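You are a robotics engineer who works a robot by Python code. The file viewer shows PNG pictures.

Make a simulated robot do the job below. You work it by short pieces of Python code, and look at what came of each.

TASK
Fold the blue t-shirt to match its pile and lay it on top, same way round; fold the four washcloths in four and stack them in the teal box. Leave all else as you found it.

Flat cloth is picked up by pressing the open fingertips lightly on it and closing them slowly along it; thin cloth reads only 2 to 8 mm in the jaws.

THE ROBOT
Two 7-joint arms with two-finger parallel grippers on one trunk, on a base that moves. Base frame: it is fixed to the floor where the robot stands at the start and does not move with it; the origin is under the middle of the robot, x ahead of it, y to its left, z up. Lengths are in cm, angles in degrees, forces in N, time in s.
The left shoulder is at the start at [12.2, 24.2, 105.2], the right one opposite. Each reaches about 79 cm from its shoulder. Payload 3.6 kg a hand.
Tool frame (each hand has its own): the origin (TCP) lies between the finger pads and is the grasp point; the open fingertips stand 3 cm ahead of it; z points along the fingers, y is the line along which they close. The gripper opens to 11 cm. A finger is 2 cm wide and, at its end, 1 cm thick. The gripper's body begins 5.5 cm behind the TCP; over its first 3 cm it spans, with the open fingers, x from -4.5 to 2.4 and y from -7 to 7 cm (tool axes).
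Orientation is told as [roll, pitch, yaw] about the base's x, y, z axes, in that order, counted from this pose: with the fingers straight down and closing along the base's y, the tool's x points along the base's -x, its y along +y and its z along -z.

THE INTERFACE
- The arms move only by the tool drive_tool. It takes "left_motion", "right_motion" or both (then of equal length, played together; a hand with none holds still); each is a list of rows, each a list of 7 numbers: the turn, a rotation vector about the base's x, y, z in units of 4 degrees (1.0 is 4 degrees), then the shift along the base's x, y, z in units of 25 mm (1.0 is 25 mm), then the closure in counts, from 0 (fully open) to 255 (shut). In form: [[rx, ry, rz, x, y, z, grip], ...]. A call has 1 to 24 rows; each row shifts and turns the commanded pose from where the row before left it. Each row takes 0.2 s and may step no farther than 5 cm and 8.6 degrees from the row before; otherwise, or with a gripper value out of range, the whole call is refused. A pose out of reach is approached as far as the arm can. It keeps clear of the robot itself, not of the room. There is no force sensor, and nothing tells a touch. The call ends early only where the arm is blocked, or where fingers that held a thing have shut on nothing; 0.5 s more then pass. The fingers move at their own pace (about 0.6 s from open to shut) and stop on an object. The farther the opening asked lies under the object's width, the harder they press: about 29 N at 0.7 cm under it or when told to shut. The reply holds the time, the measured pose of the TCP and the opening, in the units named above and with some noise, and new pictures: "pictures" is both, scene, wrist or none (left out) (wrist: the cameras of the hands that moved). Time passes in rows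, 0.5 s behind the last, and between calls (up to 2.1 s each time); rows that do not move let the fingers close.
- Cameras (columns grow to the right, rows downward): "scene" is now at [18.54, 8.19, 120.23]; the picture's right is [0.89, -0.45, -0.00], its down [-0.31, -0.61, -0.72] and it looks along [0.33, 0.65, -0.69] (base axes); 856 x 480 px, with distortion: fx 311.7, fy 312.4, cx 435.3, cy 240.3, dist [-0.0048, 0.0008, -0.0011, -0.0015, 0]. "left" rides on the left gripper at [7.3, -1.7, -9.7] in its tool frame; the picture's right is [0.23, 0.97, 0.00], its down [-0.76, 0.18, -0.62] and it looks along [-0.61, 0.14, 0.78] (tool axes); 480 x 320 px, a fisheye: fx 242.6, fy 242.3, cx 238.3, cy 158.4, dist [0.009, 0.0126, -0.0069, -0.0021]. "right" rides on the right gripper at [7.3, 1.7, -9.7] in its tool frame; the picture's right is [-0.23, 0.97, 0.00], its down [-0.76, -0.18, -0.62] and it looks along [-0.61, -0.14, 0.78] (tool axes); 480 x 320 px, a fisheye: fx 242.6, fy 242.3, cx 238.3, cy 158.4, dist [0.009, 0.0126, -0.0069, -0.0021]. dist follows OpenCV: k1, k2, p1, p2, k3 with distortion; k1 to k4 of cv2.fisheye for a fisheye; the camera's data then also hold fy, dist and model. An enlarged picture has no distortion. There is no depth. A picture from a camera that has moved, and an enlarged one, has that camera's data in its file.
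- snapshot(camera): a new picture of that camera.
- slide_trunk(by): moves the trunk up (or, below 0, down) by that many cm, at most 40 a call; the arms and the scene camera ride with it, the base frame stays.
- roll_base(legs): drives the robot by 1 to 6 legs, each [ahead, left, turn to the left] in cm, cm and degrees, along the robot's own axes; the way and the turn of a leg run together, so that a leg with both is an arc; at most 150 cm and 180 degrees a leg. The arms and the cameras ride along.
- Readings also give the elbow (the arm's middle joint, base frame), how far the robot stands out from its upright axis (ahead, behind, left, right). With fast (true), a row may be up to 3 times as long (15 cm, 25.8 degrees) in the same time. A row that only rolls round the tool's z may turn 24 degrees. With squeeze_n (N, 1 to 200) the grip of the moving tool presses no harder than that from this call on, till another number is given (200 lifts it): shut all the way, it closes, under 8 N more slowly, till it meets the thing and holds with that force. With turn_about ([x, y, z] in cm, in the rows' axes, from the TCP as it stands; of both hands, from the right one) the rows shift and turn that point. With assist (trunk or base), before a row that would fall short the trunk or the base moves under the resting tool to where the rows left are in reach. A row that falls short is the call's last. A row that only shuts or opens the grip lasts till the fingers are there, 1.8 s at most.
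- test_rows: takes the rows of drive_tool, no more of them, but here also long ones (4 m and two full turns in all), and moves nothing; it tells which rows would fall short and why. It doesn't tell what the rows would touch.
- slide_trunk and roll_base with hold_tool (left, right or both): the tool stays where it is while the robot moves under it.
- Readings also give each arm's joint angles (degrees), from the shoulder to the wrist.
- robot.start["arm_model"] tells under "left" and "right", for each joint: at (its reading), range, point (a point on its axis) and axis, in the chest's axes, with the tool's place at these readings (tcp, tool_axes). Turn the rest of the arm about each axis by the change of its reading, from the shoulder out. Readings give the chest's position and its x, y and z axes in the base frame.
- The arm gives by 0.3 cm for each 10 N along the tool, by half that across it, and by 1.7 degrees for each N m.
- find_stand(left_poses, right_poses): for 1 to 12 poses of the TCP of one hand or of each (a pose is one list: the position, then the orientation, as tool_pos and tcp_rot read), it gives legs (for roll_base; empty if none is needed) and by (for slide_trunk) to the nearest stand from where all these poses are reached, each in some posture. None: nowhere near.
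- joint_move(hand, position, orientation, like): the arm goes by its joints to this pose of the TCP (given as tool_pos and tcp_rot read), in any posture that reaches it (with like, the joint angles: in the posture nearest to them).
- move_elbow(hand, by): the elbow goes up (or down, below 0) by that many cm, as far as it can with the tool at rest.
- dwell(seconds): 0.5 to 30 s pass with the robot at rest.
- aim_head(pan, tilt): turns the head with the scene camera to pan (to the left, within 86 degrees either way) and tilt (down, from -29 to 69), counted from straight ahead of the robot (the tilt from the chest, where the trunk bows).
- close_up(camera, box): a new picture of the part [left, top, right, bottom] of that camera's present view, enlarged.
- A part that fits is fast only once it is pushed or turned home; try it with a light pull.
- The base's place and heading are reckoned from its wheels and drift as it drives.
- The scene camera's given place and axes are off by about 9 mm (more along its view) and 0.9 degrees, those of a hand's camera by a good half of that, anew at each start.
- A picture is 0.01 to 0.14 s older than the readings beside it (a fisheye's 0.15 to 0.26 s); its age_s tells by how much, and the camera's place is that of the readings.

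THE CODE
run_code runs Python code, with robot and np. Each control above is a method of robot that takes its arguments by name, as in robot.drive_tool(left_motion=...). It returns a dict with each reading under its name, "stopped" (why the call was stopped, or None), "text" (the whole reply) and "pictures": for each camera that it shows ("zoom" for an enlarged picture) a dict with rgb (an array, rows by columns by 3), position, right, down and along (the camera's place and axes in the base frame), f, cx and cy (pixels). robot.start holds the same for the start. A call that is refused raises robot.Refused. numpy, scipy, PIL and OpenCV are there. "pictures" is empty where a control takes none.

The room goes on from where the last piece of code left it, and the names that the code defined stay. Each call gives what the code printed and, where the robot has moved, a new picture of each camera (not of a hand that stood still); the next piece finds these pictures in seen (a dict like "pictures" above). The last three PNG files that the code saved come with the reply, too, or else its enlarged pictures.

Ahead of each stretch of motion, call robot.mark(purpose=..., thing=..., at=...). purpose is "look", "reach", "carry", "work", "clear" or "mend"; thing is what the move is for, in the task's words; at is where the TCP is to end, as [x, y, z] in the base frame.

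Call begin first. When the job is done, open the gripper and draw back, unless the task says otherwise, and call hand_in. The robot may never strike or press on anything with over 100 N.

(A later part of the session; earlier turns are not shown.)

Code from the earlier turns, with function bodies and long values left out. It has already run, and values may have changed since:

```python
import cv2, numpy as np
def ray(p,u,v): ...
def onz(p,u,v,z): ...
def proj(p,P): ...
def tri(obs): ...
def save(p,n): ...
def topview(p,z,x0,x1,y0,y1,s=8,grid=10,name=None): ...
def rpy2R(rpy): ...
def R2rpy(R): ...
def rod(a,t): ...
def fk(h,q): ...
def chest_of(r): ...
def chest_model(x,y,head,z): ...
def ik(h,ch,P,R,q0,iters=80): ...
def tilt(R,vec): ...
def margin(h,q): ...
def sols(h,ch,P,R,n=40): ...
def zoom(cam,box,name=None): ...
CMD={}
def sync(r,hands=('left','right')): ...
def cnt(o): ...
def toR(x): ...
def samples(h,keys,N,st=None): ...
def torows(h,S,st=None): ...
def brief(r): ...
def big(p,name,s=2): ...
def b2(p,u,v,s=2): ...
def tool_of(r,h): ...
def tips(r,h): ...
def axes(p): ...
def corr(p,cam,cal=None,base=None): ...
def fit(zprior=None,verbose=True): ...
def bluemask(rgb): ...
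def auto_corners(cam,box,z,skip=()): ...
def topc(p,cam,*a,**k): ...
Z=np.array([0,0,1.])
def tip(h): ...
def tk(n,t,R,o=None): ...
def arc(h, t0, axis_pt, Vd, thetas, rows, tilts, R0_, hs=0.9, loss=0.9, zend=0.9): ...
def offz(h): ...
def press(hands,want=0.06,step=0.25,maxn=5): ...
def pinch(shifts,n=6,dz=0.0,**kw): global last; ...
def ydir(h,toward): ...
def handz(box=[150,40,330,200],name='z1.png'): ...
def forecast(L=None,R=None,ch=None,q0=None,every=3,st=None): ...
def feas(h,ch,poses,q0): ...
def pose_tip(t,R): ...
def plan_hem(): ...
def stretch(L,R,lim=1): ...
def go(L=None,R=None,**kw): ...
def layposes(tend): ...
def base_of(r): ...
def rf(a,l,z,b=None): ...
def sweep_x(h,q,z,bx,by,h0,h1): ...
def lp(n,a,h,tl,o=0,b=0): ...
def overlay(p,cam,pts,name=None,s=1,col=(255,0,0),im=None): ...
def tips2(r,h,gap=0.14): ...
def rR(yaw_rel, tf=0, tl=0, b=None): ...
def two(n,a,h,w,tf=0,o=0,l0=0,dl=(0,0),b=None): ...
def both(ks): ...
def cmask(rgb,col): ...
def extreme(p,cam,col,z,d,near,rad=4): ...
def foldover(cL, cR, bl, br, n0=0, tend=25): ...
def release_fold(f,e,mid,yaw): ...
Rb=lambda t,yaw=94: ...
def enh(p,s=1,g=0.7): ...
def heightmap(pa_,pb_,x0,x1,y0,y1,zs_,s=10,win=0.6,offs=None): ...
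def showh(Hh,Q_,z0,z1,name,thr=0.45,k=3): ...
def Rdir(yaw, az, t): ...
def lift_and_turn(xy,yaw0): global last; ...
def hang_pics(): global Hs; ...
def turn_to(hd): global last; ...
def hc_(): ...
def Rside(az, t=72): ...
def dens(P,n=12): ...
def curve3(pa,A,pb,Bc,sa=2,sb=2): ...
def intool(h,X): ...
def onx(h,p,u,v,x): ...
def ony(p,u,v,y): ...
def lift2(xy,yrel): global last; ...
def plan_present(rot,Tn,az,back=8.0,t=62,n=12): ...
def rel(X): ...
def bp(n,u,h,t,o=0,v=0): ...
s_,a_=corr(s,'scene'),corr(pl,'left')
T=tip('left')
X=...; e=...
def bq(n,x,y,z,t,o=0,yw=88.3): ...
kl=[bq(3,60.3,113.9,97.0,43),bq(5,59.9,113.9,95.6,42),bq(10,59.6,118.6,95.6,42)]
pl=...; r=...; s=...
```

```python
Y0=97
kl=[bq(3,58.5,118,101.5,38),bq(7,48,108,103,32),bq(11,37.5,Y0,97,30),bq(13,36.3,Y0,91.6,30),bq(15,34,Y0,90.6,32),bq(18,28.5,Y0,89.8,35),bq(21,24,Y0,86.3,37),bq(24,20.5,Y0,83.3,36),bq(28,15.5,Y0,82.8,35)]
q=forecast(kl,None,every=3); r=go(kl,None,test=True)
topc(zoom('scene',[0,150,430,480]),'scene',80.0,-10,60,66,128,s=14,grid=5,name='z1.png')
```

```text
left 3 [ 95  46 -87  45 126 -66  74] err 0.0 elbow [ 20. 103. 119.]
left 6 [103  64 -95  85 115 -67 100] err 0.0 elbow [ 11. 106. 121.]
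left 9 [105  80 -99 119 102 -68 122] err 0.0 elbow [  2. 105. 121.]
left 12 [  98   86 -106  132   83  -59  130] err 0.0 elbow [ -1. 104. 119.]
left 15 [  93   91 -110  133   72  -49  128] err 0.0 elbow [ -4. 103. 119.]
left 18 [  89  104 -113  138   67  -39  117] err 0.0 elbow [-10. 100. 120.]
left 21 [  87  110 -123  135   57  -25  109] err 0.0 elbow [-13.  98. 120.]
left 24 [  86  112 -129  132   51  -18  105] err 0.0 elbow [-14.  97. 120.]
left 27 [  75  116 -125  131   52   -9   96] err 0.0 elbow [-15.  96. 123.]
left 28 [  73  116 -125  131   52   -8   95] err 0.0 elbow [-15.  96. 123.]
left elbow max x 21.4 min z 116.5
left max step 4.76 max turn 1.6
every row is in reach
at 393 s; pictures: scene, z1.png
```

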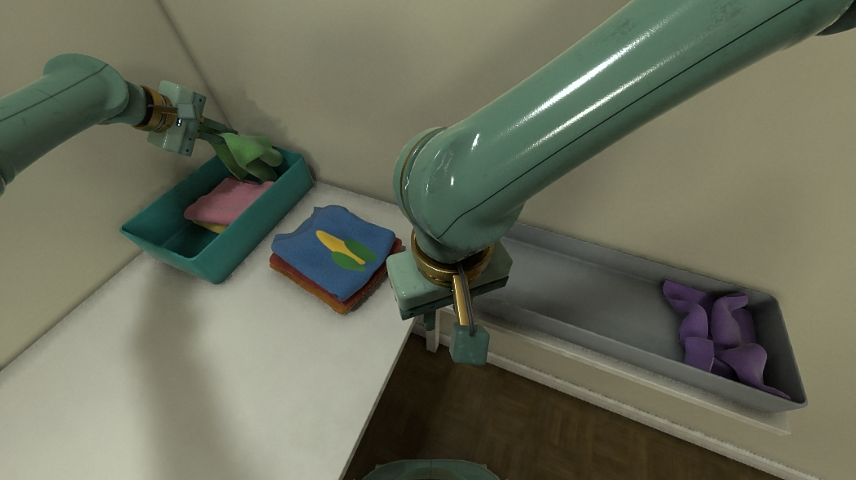

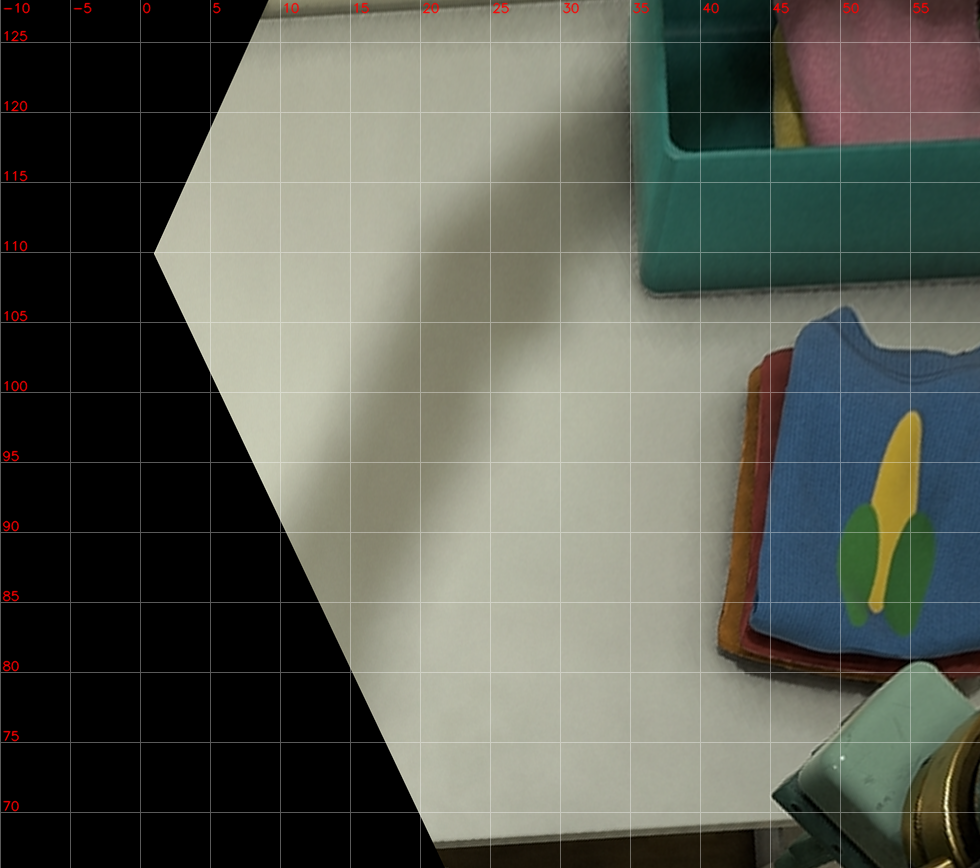

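```python
azd=148; dD=np.array([np.cos(np.radians(azd)),np.sin(np.radians(azd)),0]); P0=np.array([35.0,97.5,0]); ywD=azd-90
def pd(n,s_,z,t,o=0): return tk(n,P0+s_*dD+z*Z,Rb(t,ywD),o)
kl=[bq(3,58.5,118,101.5,38),bq(7,47,108,103,32,0,74),pd(11,-1,97,28),pd(13,0,91.7,28),pd(15,2.3,90.6,30),pd(18,7.8,89.8,33),pd(21,12.3,86.3,36),pd(24,15.8,83.3,36),pd(29,22,82.8,35)]
q=forecast(kl,None,every=3); r=go(kl,None,test=True)
```

```text
left 3 [ 95  46 -87  45 126 -66  74] err 0.0 elbow [ 20. 103. 119.]
left 6 [ 99  64 -91  80 124 -71  84] err 0.0 elbow [ 11. 106. 121.]
left 9 [100  81 -92 111 122 -73  87] err 0.0 elbow [  2. 105. 120.]
left 12 [ 93  87 -98 121 113 -63  79] err 0.0 elbow [ -2. 104. 119.]
left 15 [  88   90 -101  119  113  -54   67] err 0.0 elbow [ -4. 104. 119.]
left 18 [  87   98 -104  115  124  -52   48] err 0.0 elbow [ -8. 102. 120.]
left 21 [  86  101 -112  108  136  -48   25] err 0.0 elbow [ -9. 101. 120.]
left 24 [  87  100 -118  101  145  -47   12] err 0.0 elbow [ -9. 101. 119.]
left 27 [  88  102 -120   95  151  -52    5] err 0.0 elbow [-10. 100. 119.]
left 29 [  88  103 -121   93  152  -55    3] err 0.0 elbow [-10. 100. 119.]
left elbow max x 21.4 min z 116.5
left max step 4.84 max turn 4.6
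every row is in reach
at 393 s; pictures: scene
```

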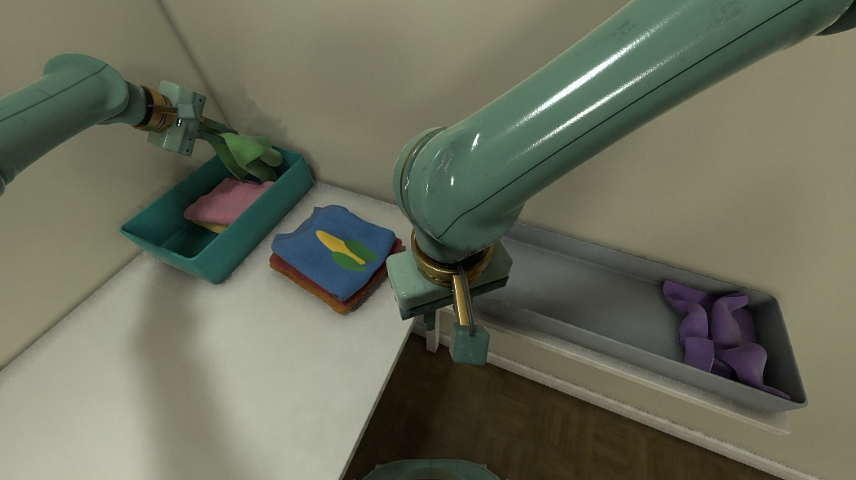

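```python
robot.mark(purpose='mend',thing='green washcloth (flatten it on the table)',at=[float(v) for v in kl[-1][1]])
r=go(kl,None)
s=zoom('scene',[20,220,260,420]); pl=zoom('left',[100,0,400,240])
save(enh(s,2),'z1.png'); save(enh(pl,2),'z2.png')
```

```text
t 399.8 stopped None
  left [15.07, 109.96, 85.19] [-35.2, -0.5, 58.3] open 1.1 off [ 0.19 -0.11 -0.07] 0.6 q [87, 103, -121, 93, 153, -53, 2] elb [-10, 100, 119]
  right [41.9, 61.39, 100.06] [-0.1, 0.2, 46.0] open 2.98 off [ 0.02  0.04 -0.09] 0.1 q [129, 8, -120, 124, 124, -63, 99] elb [54, 41, 135]
at 400 s; pictures: scene, left, z1.png, z2.png
```

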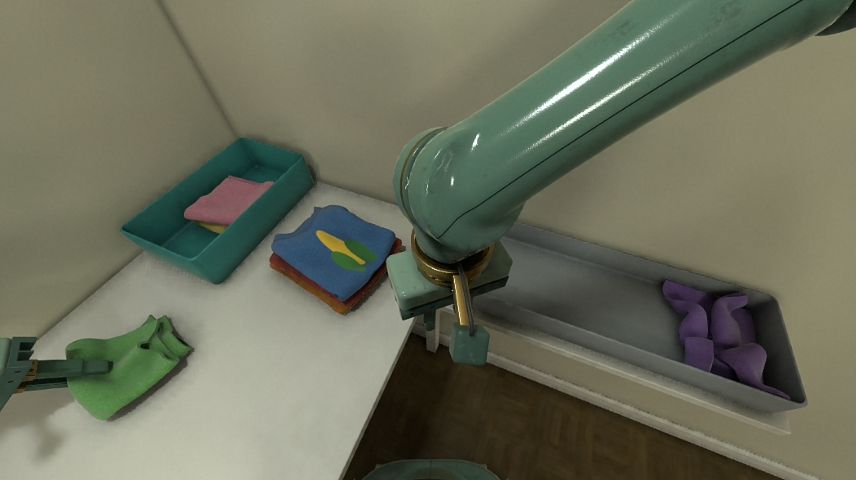

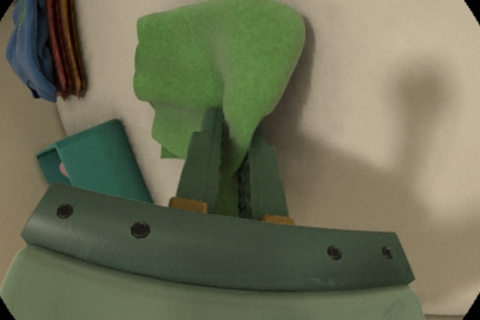

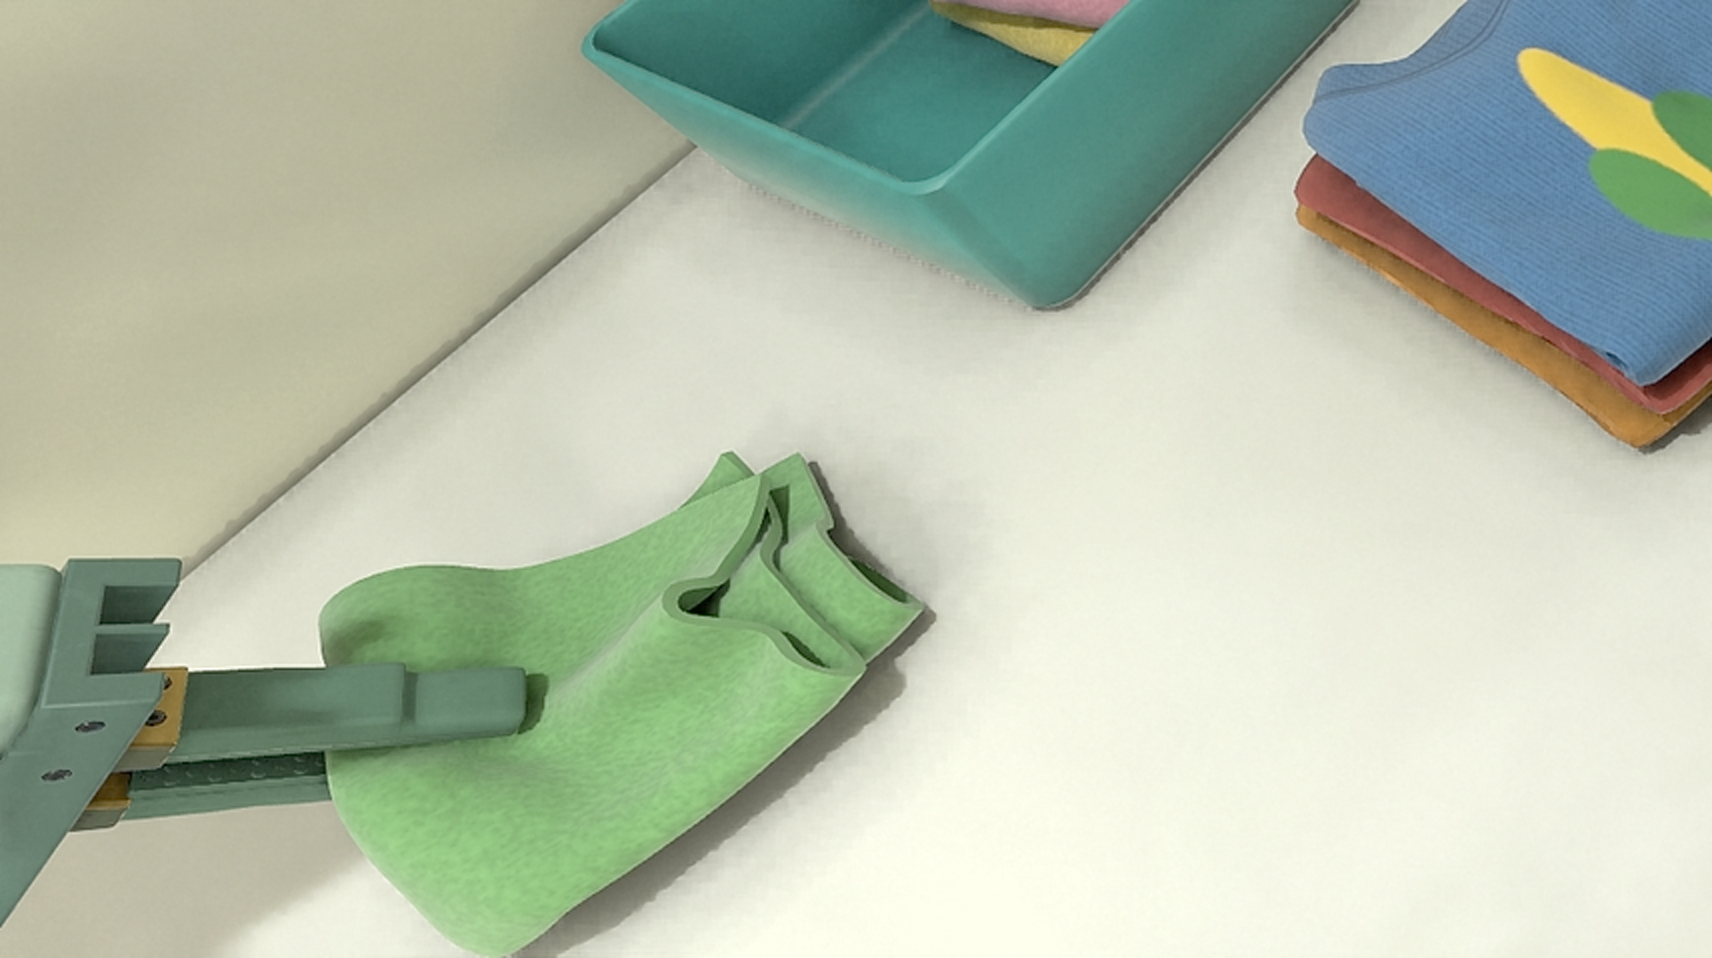

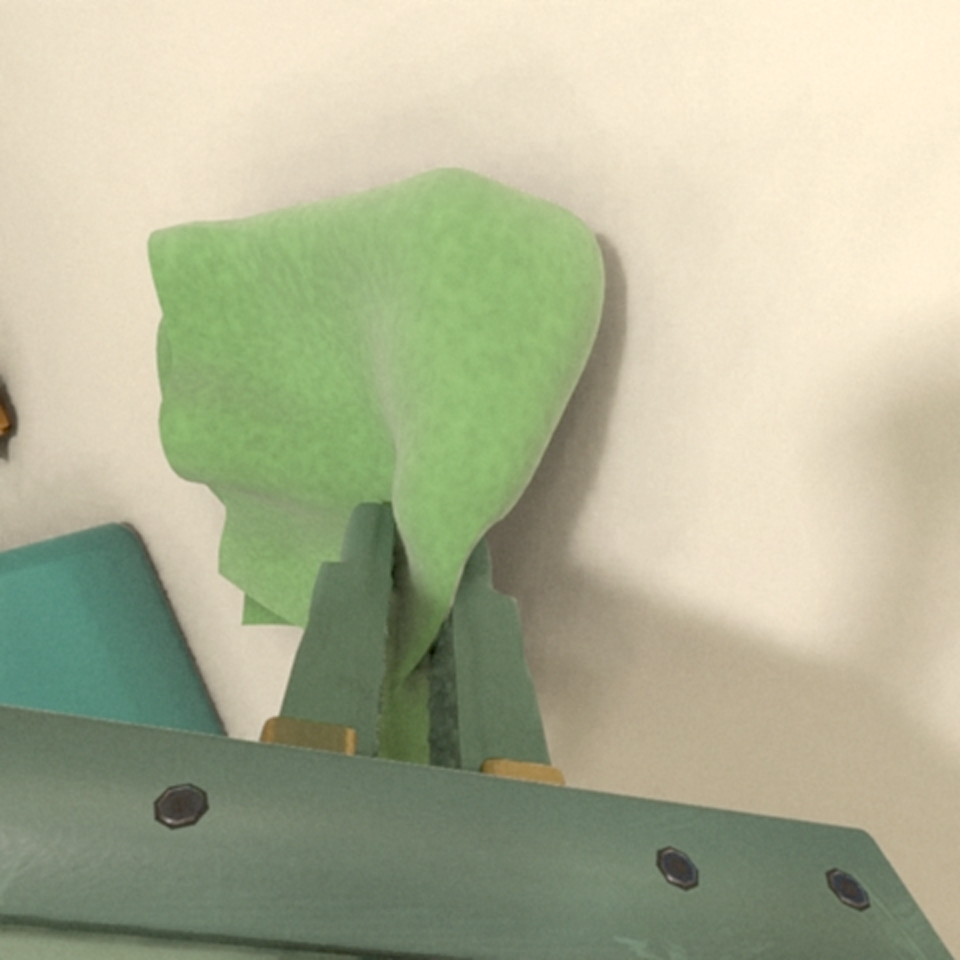

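```python
kl=[pd(2,22.8,83.1,27,4.0),pd(5,25.2,83.3,12,7.0),pd(11,17,93,5,7.0)]
q=forecast(kl,None,every=4); r=go(kl,None,test=True)
if 'every row is in reach' in r['text']:
    robot.mark(purpose='mend',thing='green washcloth (let go on the table)',at=[float(v) for v in kl[-1][1]])
    r=go(kl,None)
    s=zoom('scene',[40,290,230,440]); pl=zoom('left',[90,0,390,200])
    save(enh(s,2),'z1.png'); save(enh(pl,2),'z2.png'); topc(pl,'left',81.7,6,34,94,122,s=32,grid=2,name='z3.png')
```

```text
left 4 [  78  104 -106  102  122  -56   32] err 0.0 elbow [-10. 100. 121.]
left 8 [ 76 104 -93 114 112 -72  60] err 0.0 elbow [-10. 100. 122.]
left 11 [ 78 101 -83 120 116 -87  76] err 0.0 elbow [ -9. 101. 122.]
left elbow max x -8.5 min z 119.9
left max step 3.1 max turn 5.4
every row is in reach
t 402.5 stopped None
  left [20.6, 106.61, 95.97] [-5.1, -0.4, 57.9] open 6.94 off [ 0.24 -0.04 -0.02] 0.4 q [82, 101, -87, 120, 115, -87, 76] elb [-8, 101, 121]
  right [41.91, 61.39, 100.04] [-0.1, 0.2, 46.0] open 2.98 off [ 0.03  0.04 -0.11] 0.1 q [129, 8, -120, 124, 123, -63, 99] elb [54, 41, 136]
at 402 s; pictures: scene, left, z1.png, z2.png, z3.png
```

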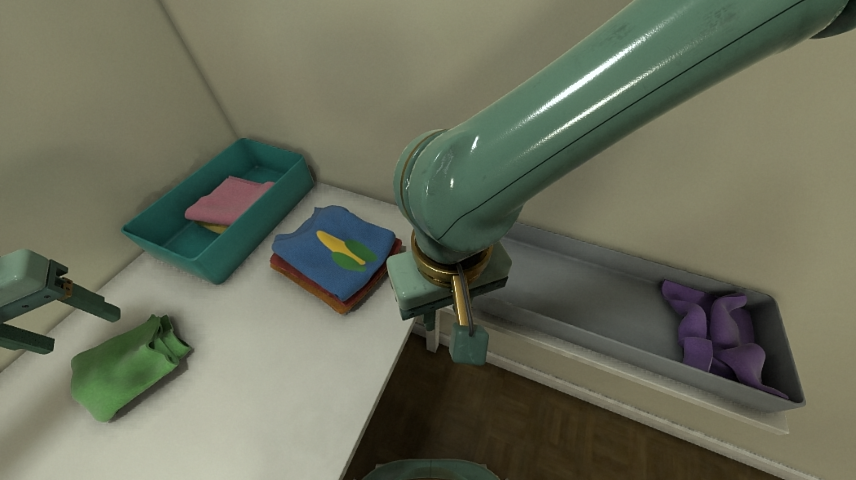

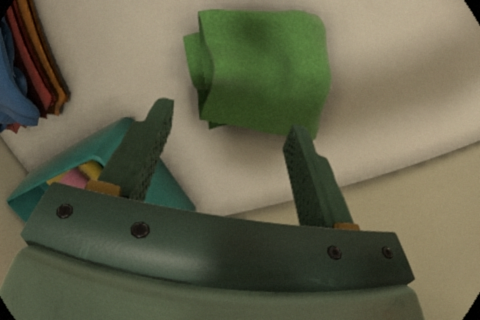

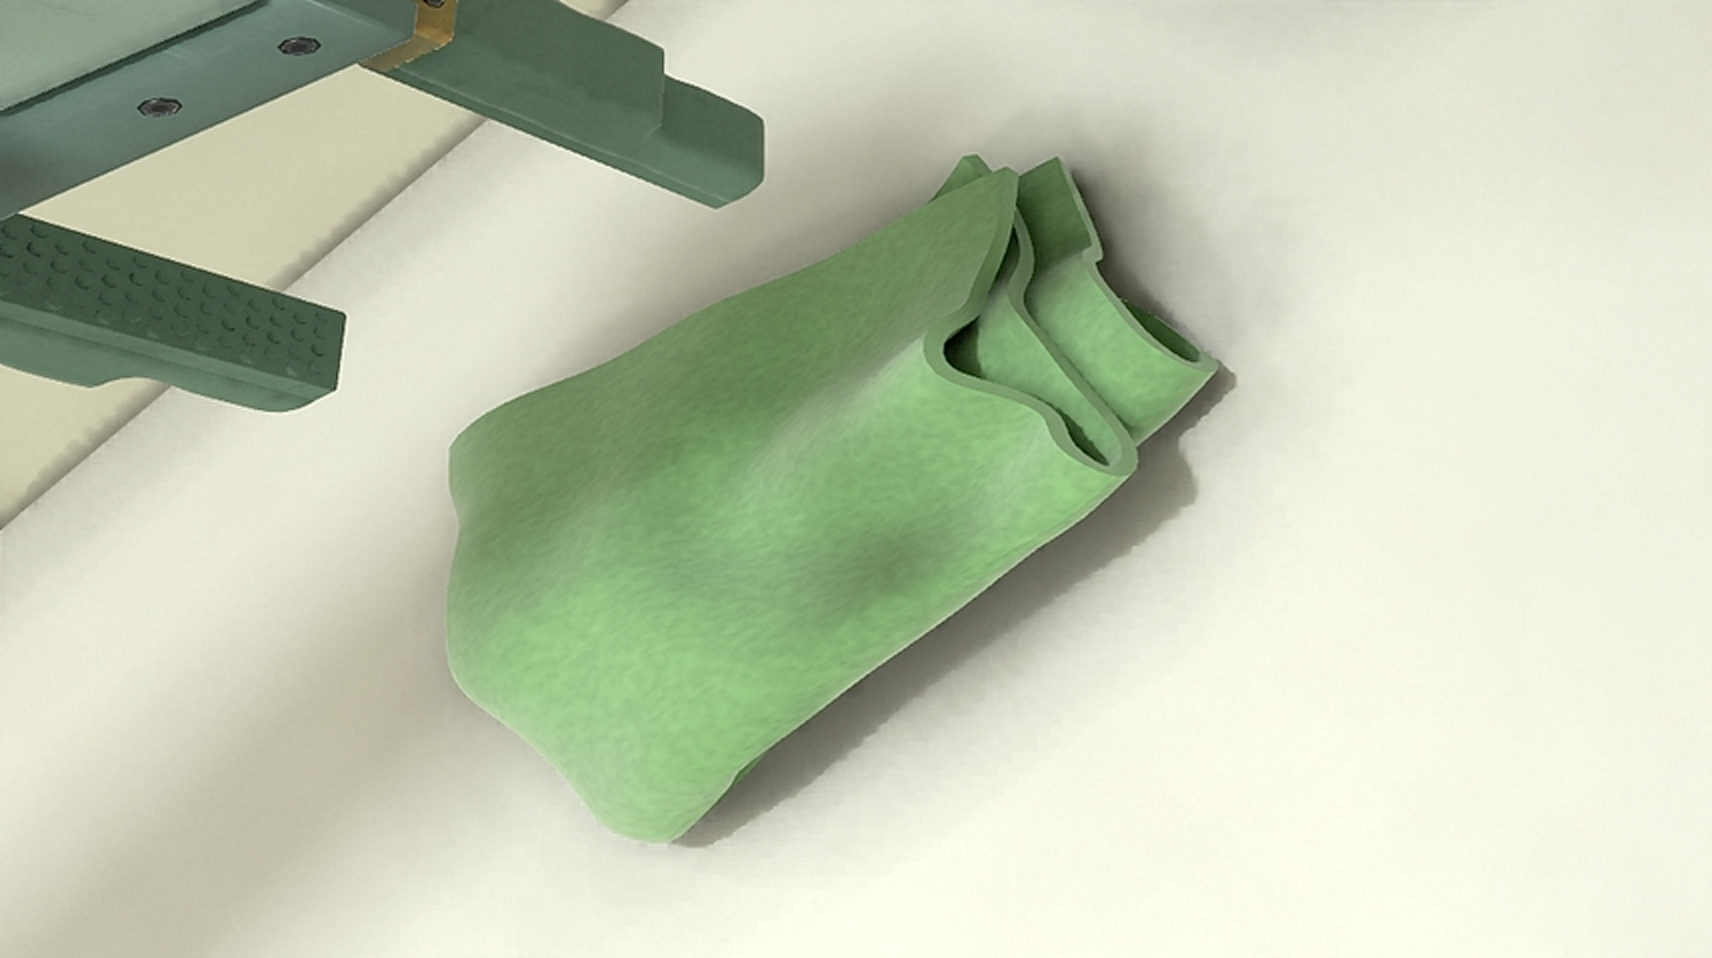

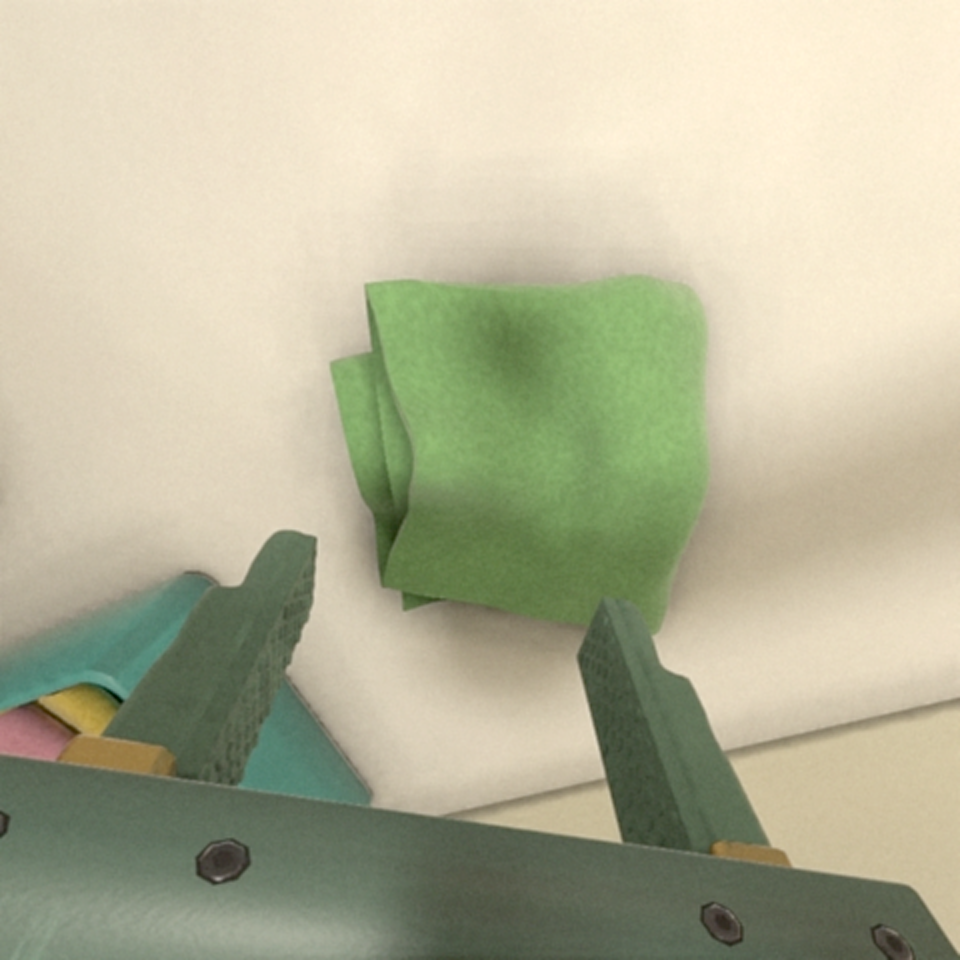

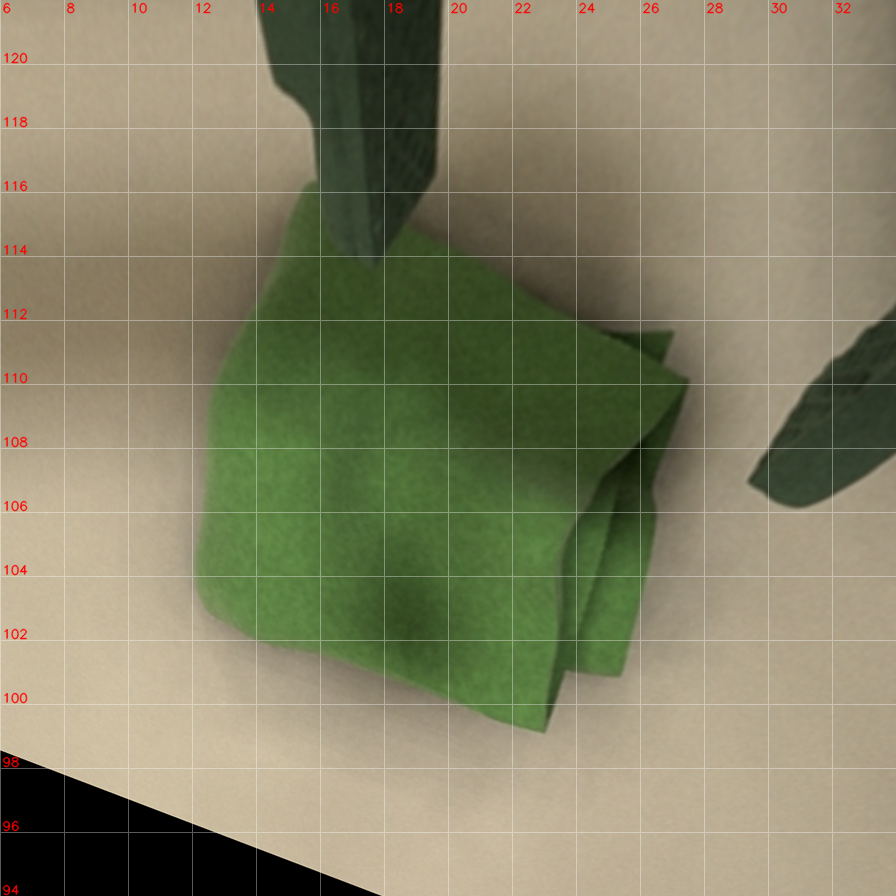

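```python
s_,a_=corr(s,'scene'),corr(pl,'left')
for nm,o in (('L1 far',[b2(s_,1008,168),b2(a_,383,587)]),('L2 far',[b2(s_,970,155),b2(a_,404,610)]),('L1 pleat',[b2(s_,927,345),b2(a_,413,470)]),('upper near',[b2(s_,1133,470),b2(a_,366,285)]),('lower near',[b2(s_,1216,370),b2(a_,331,362)]),('L3 step',[b2(s_,1095,258),b2(a_,372,510)]),('fold near',[b2(s_,650,840),b2(a_,680,285)]),('fold far',[b2(s_,455,445),b2(a_,660,630)])):
    X,e=tri(o); print(nm,X,e)
for z in (80.4,81.5,82.5): print('L3 far',z,onz(*b2(s_,1058,157),z))
s2=zoom('scene',[135,305,205,375]); save(enh(s2,2,0.5),'z1.png')
a2=zoom('left',[170,5,250,140]); save(enh(a2,2,0.6),'z2.png')
b3=zoom('right',[380,60,480,220]); save(enh(b3,2),'z3.png')
```

```text
L1 far [ 26.63 109.46  82.86] [0.34, 0.34]
L2 far [ 26.39 111.03  82.54] [0.27, 0.27]
L1 pleat [ 22.65 104.71  84.98] [0.31, 0.31]
upper near [22.51 99.16 82.76] [0.19, 0.19]
lower near [ 25.17 100.78  81.26] [0.3, 0.3]
L3 step [ 25.99 106.4   81.47] [0.44, 0.44]
fold near [ 12.3  102.69  81.76] [0.49, 0.49]
fold far [ 15.37 115.9   82.06] [0.12, 0.12]
L3 far 80.4 [ 27.23 110.66  80.4 ]
L3 far 81.5 [ 27.22 109.55  81.5 ]
L3 far 82.5 [ 27.21 108.53  82.5 ]
at 402 s; pictures: z1.png, z2.png, z3.png
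```

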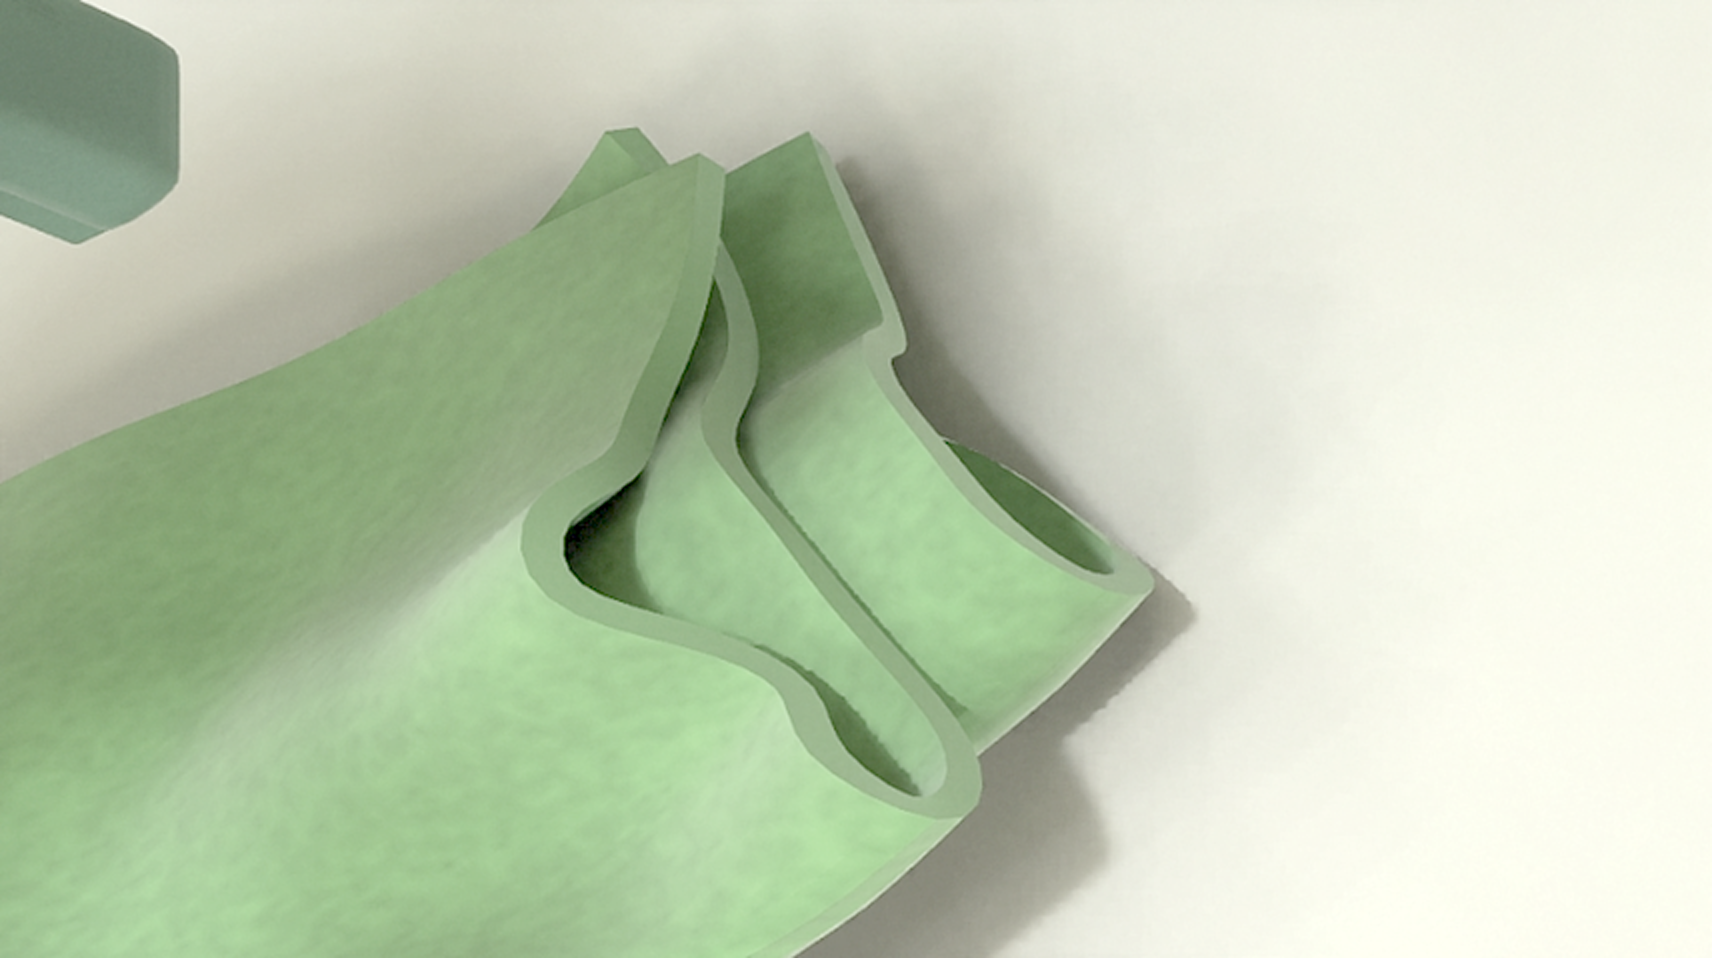

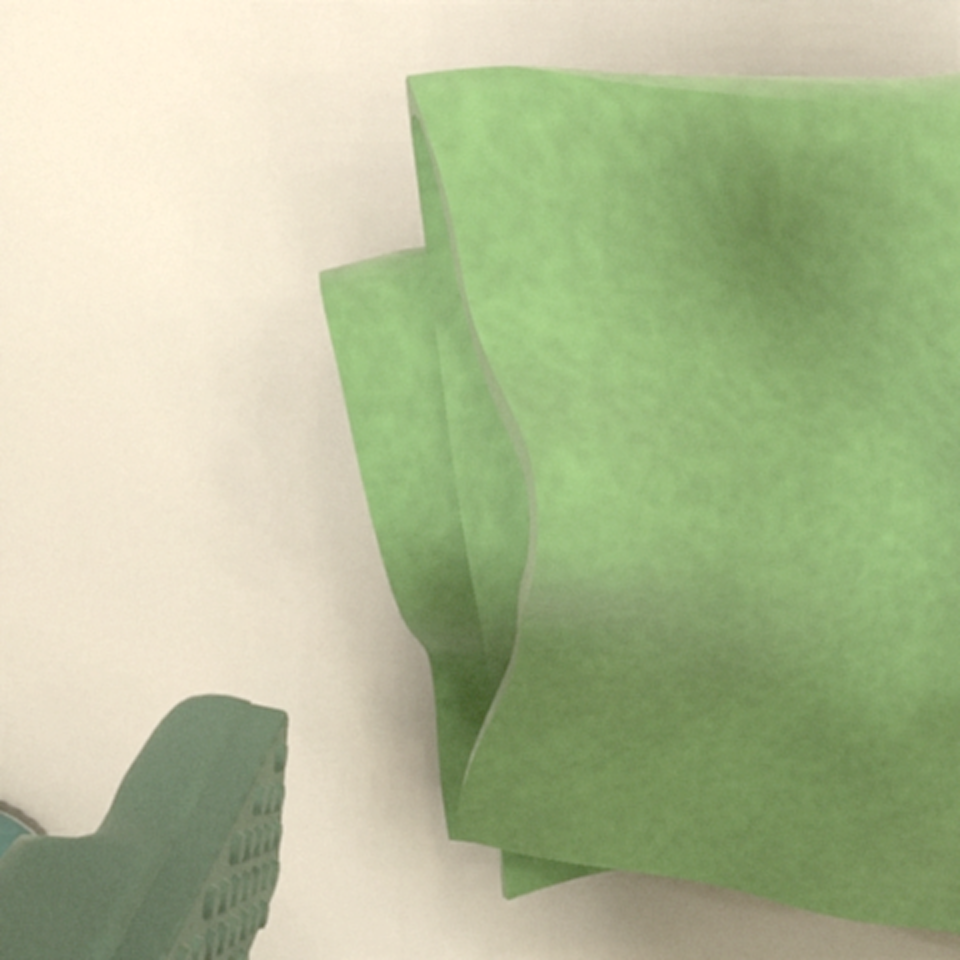

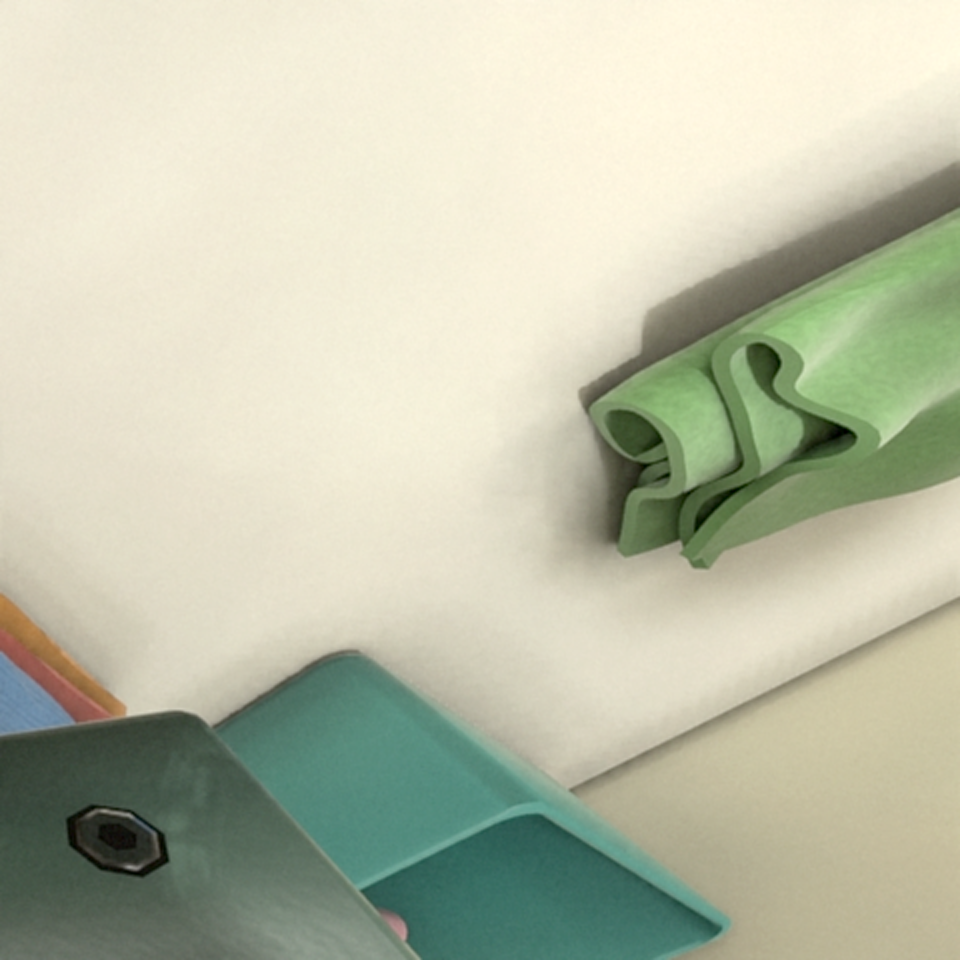

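```python
Pc=np.array([22.65,104.7,85.0]); ywP=-19; uP=np.array([np.cos(np.radians(161)),np.sin(np.radians(161)),0]); G=Pc+1.1*uP
kl=[tk(10,[G[0],G[1],86.6],[0,0,ywP],3.0)]
q=forecast(kl,None,every=5); r=go(kl,None,test=True)
if 'every row is in reach' in r['text']:
    robot.mark(purpose='mend',thing='green washcloth (take it by an edge to open it)',at=[float(G[0]),float(G[1]),86.5])
    r=go(kl,None)
    s=zoom('scene',[110,290,220,400]); pl=zoom('left',[150,20,330,200]); b3=zoom('right',[400,80,480,180])
    save(enh(s,2),'z1.png'); save(enh(pl,2),'z2.png'); save(enh(b3,2),'z3.png')
```

```text
left 5 [ 81  97 -92 119 110 -85  40] err 0.0 elbow [ -7. 102. 121.]
left 10 [ 79  93 -96 119 102 -81   6] err 0.0 elbow [ -5. 103. 120.]
left elbow max x -5.0 min z 119.7
left max step 0.83 max turn 8.0
every row is in reach
t 405.4 stopped None
  left [21.82, 105.0, 89.54] [-0.3, -0.2, -19.2] open 3.04 off [ 0.21 -0.06 -0.06] 0.4 q [74, 93, -91, 119, 102, -81, 6] elb [-5, 103, 120]
  right [41.91, 61.38, 100.06] [-0.1, 0.2, 46.0] open 2.98 off [ 0.03  0.03 -0.09] 0.1 q [129, 8, -120, 124, 123, -63, 99] elb [54, 41, 136]
at 405 s; pictures: scene, left, z1.png, z2.png, z3.png
```

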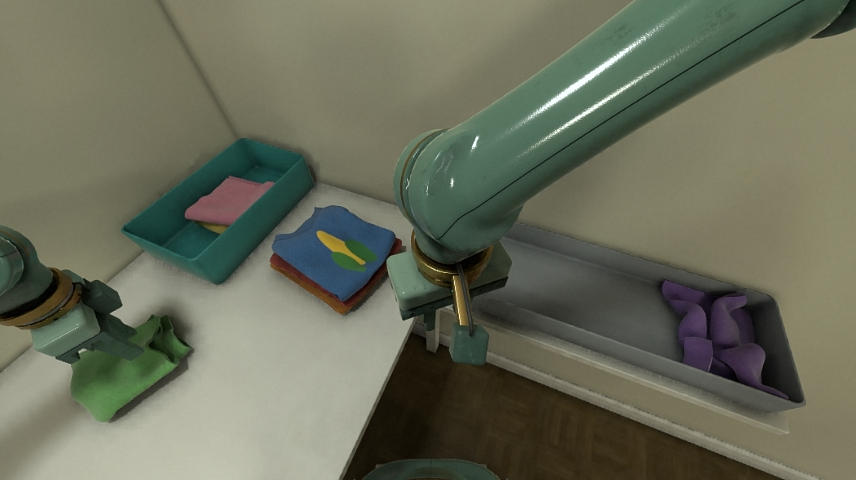

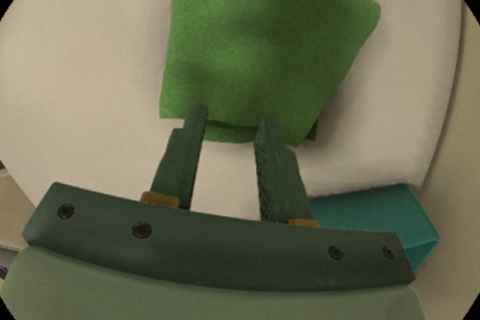

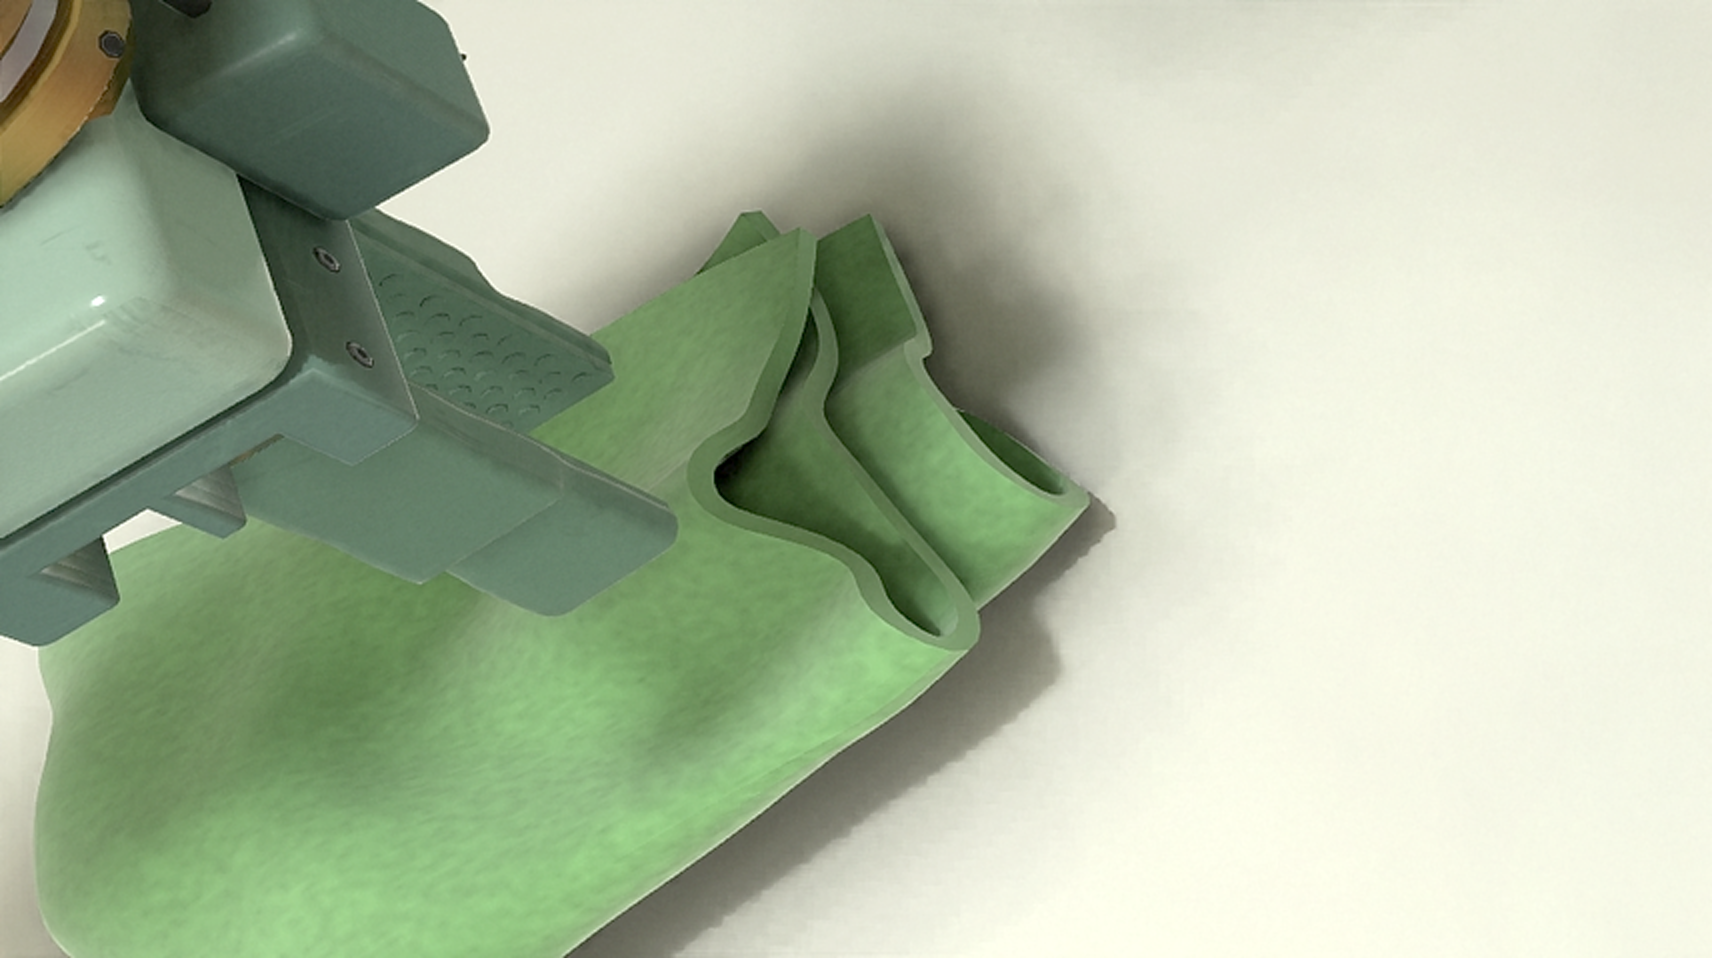

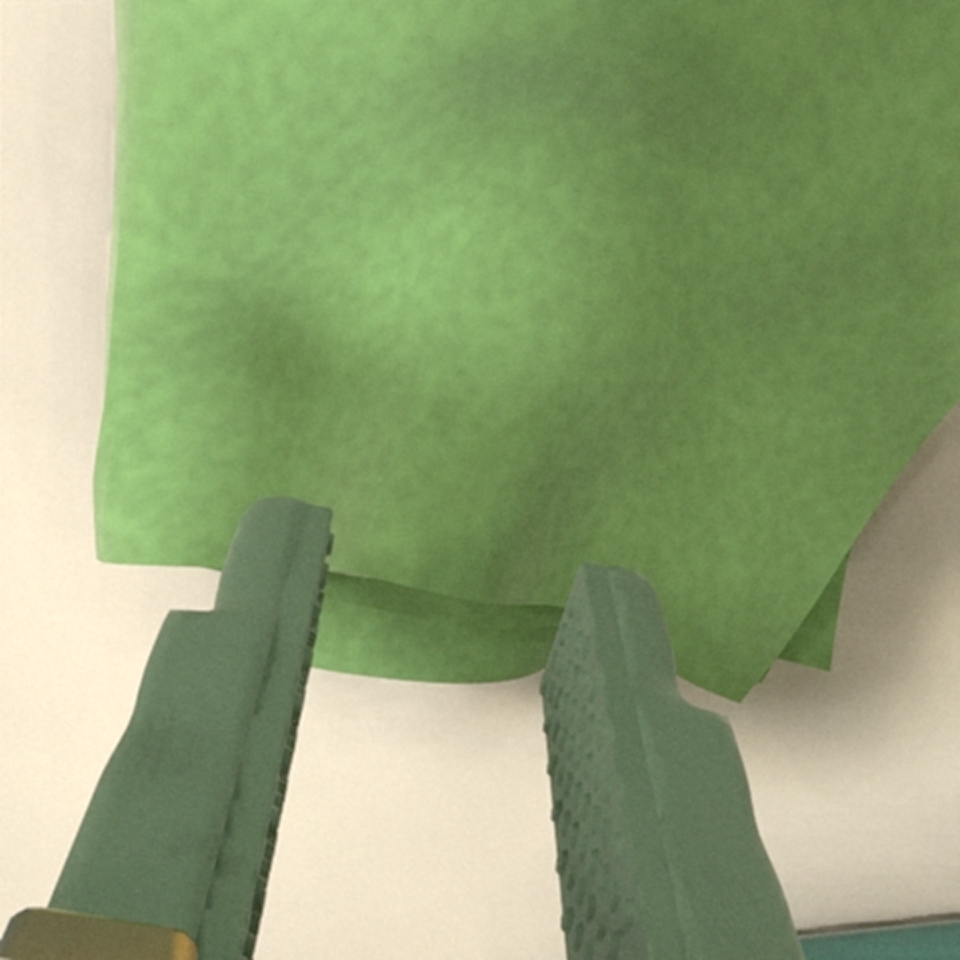

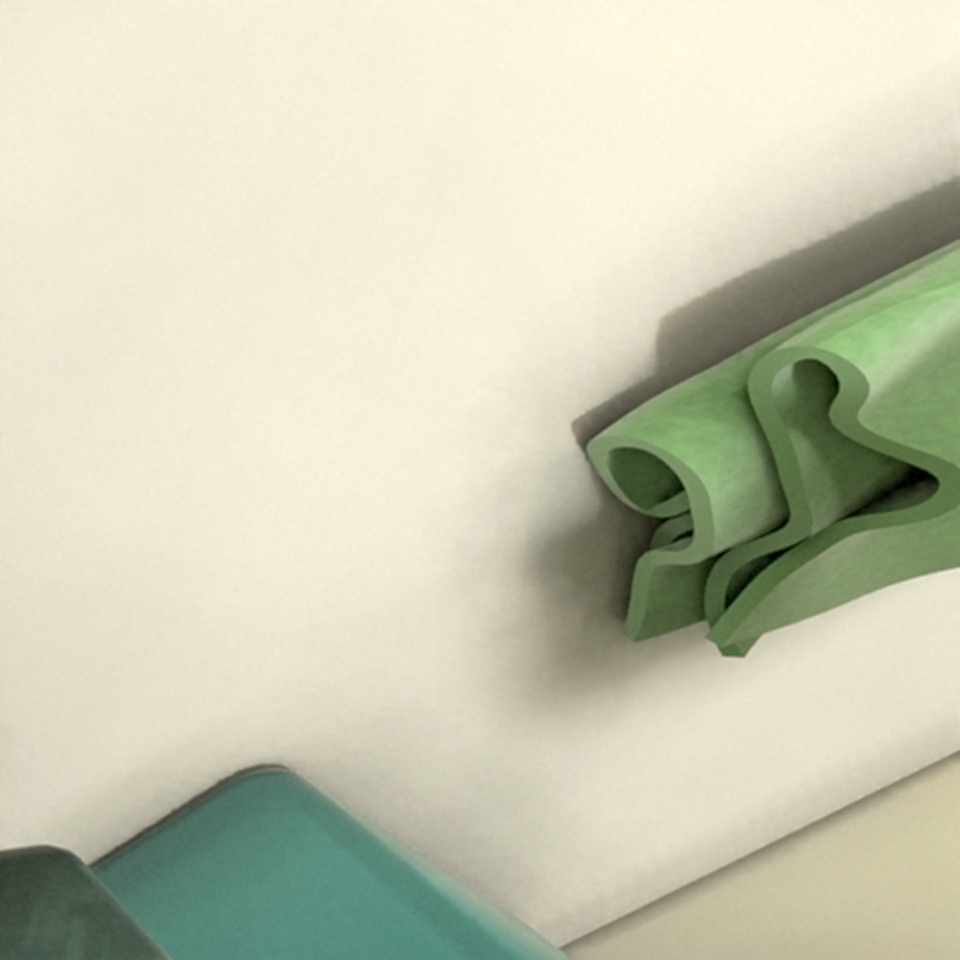

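```python
s_,a_,b_=corr(s,'scene'),corr(pl,'left'),corr(b3,'right')
X,e=tri([b2(s_,692,478),b2(b_,962,485)]); print(X,e,intool('left',X))
X2,e=tri([b2(s_,692,478),b2(a_,490,602)]); print(X2,e,intool('left',X2))
print('L2 crest',tri([b2(s_,828,410),b2(b_,795,530)]))
print('near valley',tri([b2(s_,850,560),b2(b_,845,418)]))
c=(X+X2)/2; Rg=CMD['left']['R']; G=c+0.9*Rg[:,0]; G[2]=c[2]-1.7; print(G)
r=go([tk(1,[G[0],G[1],85.8],Rg,3.2),tk(4,G,Rg,3.2)],None)
r=pinch({'left':[0,0,0]},n=5)
s=zoom('scene',[110,290,220,400]); pl=zoom('left',[150,20,330,200]); b3=zoom('right',[400,80,480,180])
save(enh(s,2),'z1.png'); save(enh(pl,2),'z2.png'); save(enh(b3,2),'z3.png')
```

```text
[ 22.06 107.8   81.53] [0.06, 0.06] [0.72 2.76 8.  ]
[ 22.59 105.23  84.51] [0.44, 0.44] [-0.64  0.5   5.03]
L2 crest (array([ 24.23, 108.02,  80.21]), [0.28, 0.28])
near valley (array([ 22.27, 105.12,  79.92]), [0.18, 0.18])
[ 21.47 106.81  81.32]
t 406.9 stopped None
  left [21.69, 106.7, 84.56] [-0.1, -0.3, -19.1] open 3.25 off [ 0.22 -0.11  0.24] 0.3 q [70, 88, -94, 110, 96, -70, 0] elb [-3, 104, 118]
  right [41.87, 61.33, 100.05] [-0.1, 0.2, 46.0] open 2.98 off [-0.01 -0.02 -0.1 ] 0.1 q [129, 8, -120, 124, 123, -63, 99] elb [54, 41, 136]
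t 409.1 stopped None
  left [21.67, 106.66, 84.65] [-0.2, -0.5, -18.9] open 1.09 off [ 0.2  -0.15  0.33] 0.5 q [69, 89, -94, 111, 97, -70, 0] elb [-3, 104, 118]
  right [41.85, 61.3, 100.07] [-0.1, 0.1, 46.0] open 2.98 off [-0.03 -0.05 -0.08] 0.0 q [129, 8, -120, 124, 123, -63, 99] elb [54, 41, 136]
at 409 s; pictures: scene, left, z1.png, z2.png, z3.png
```

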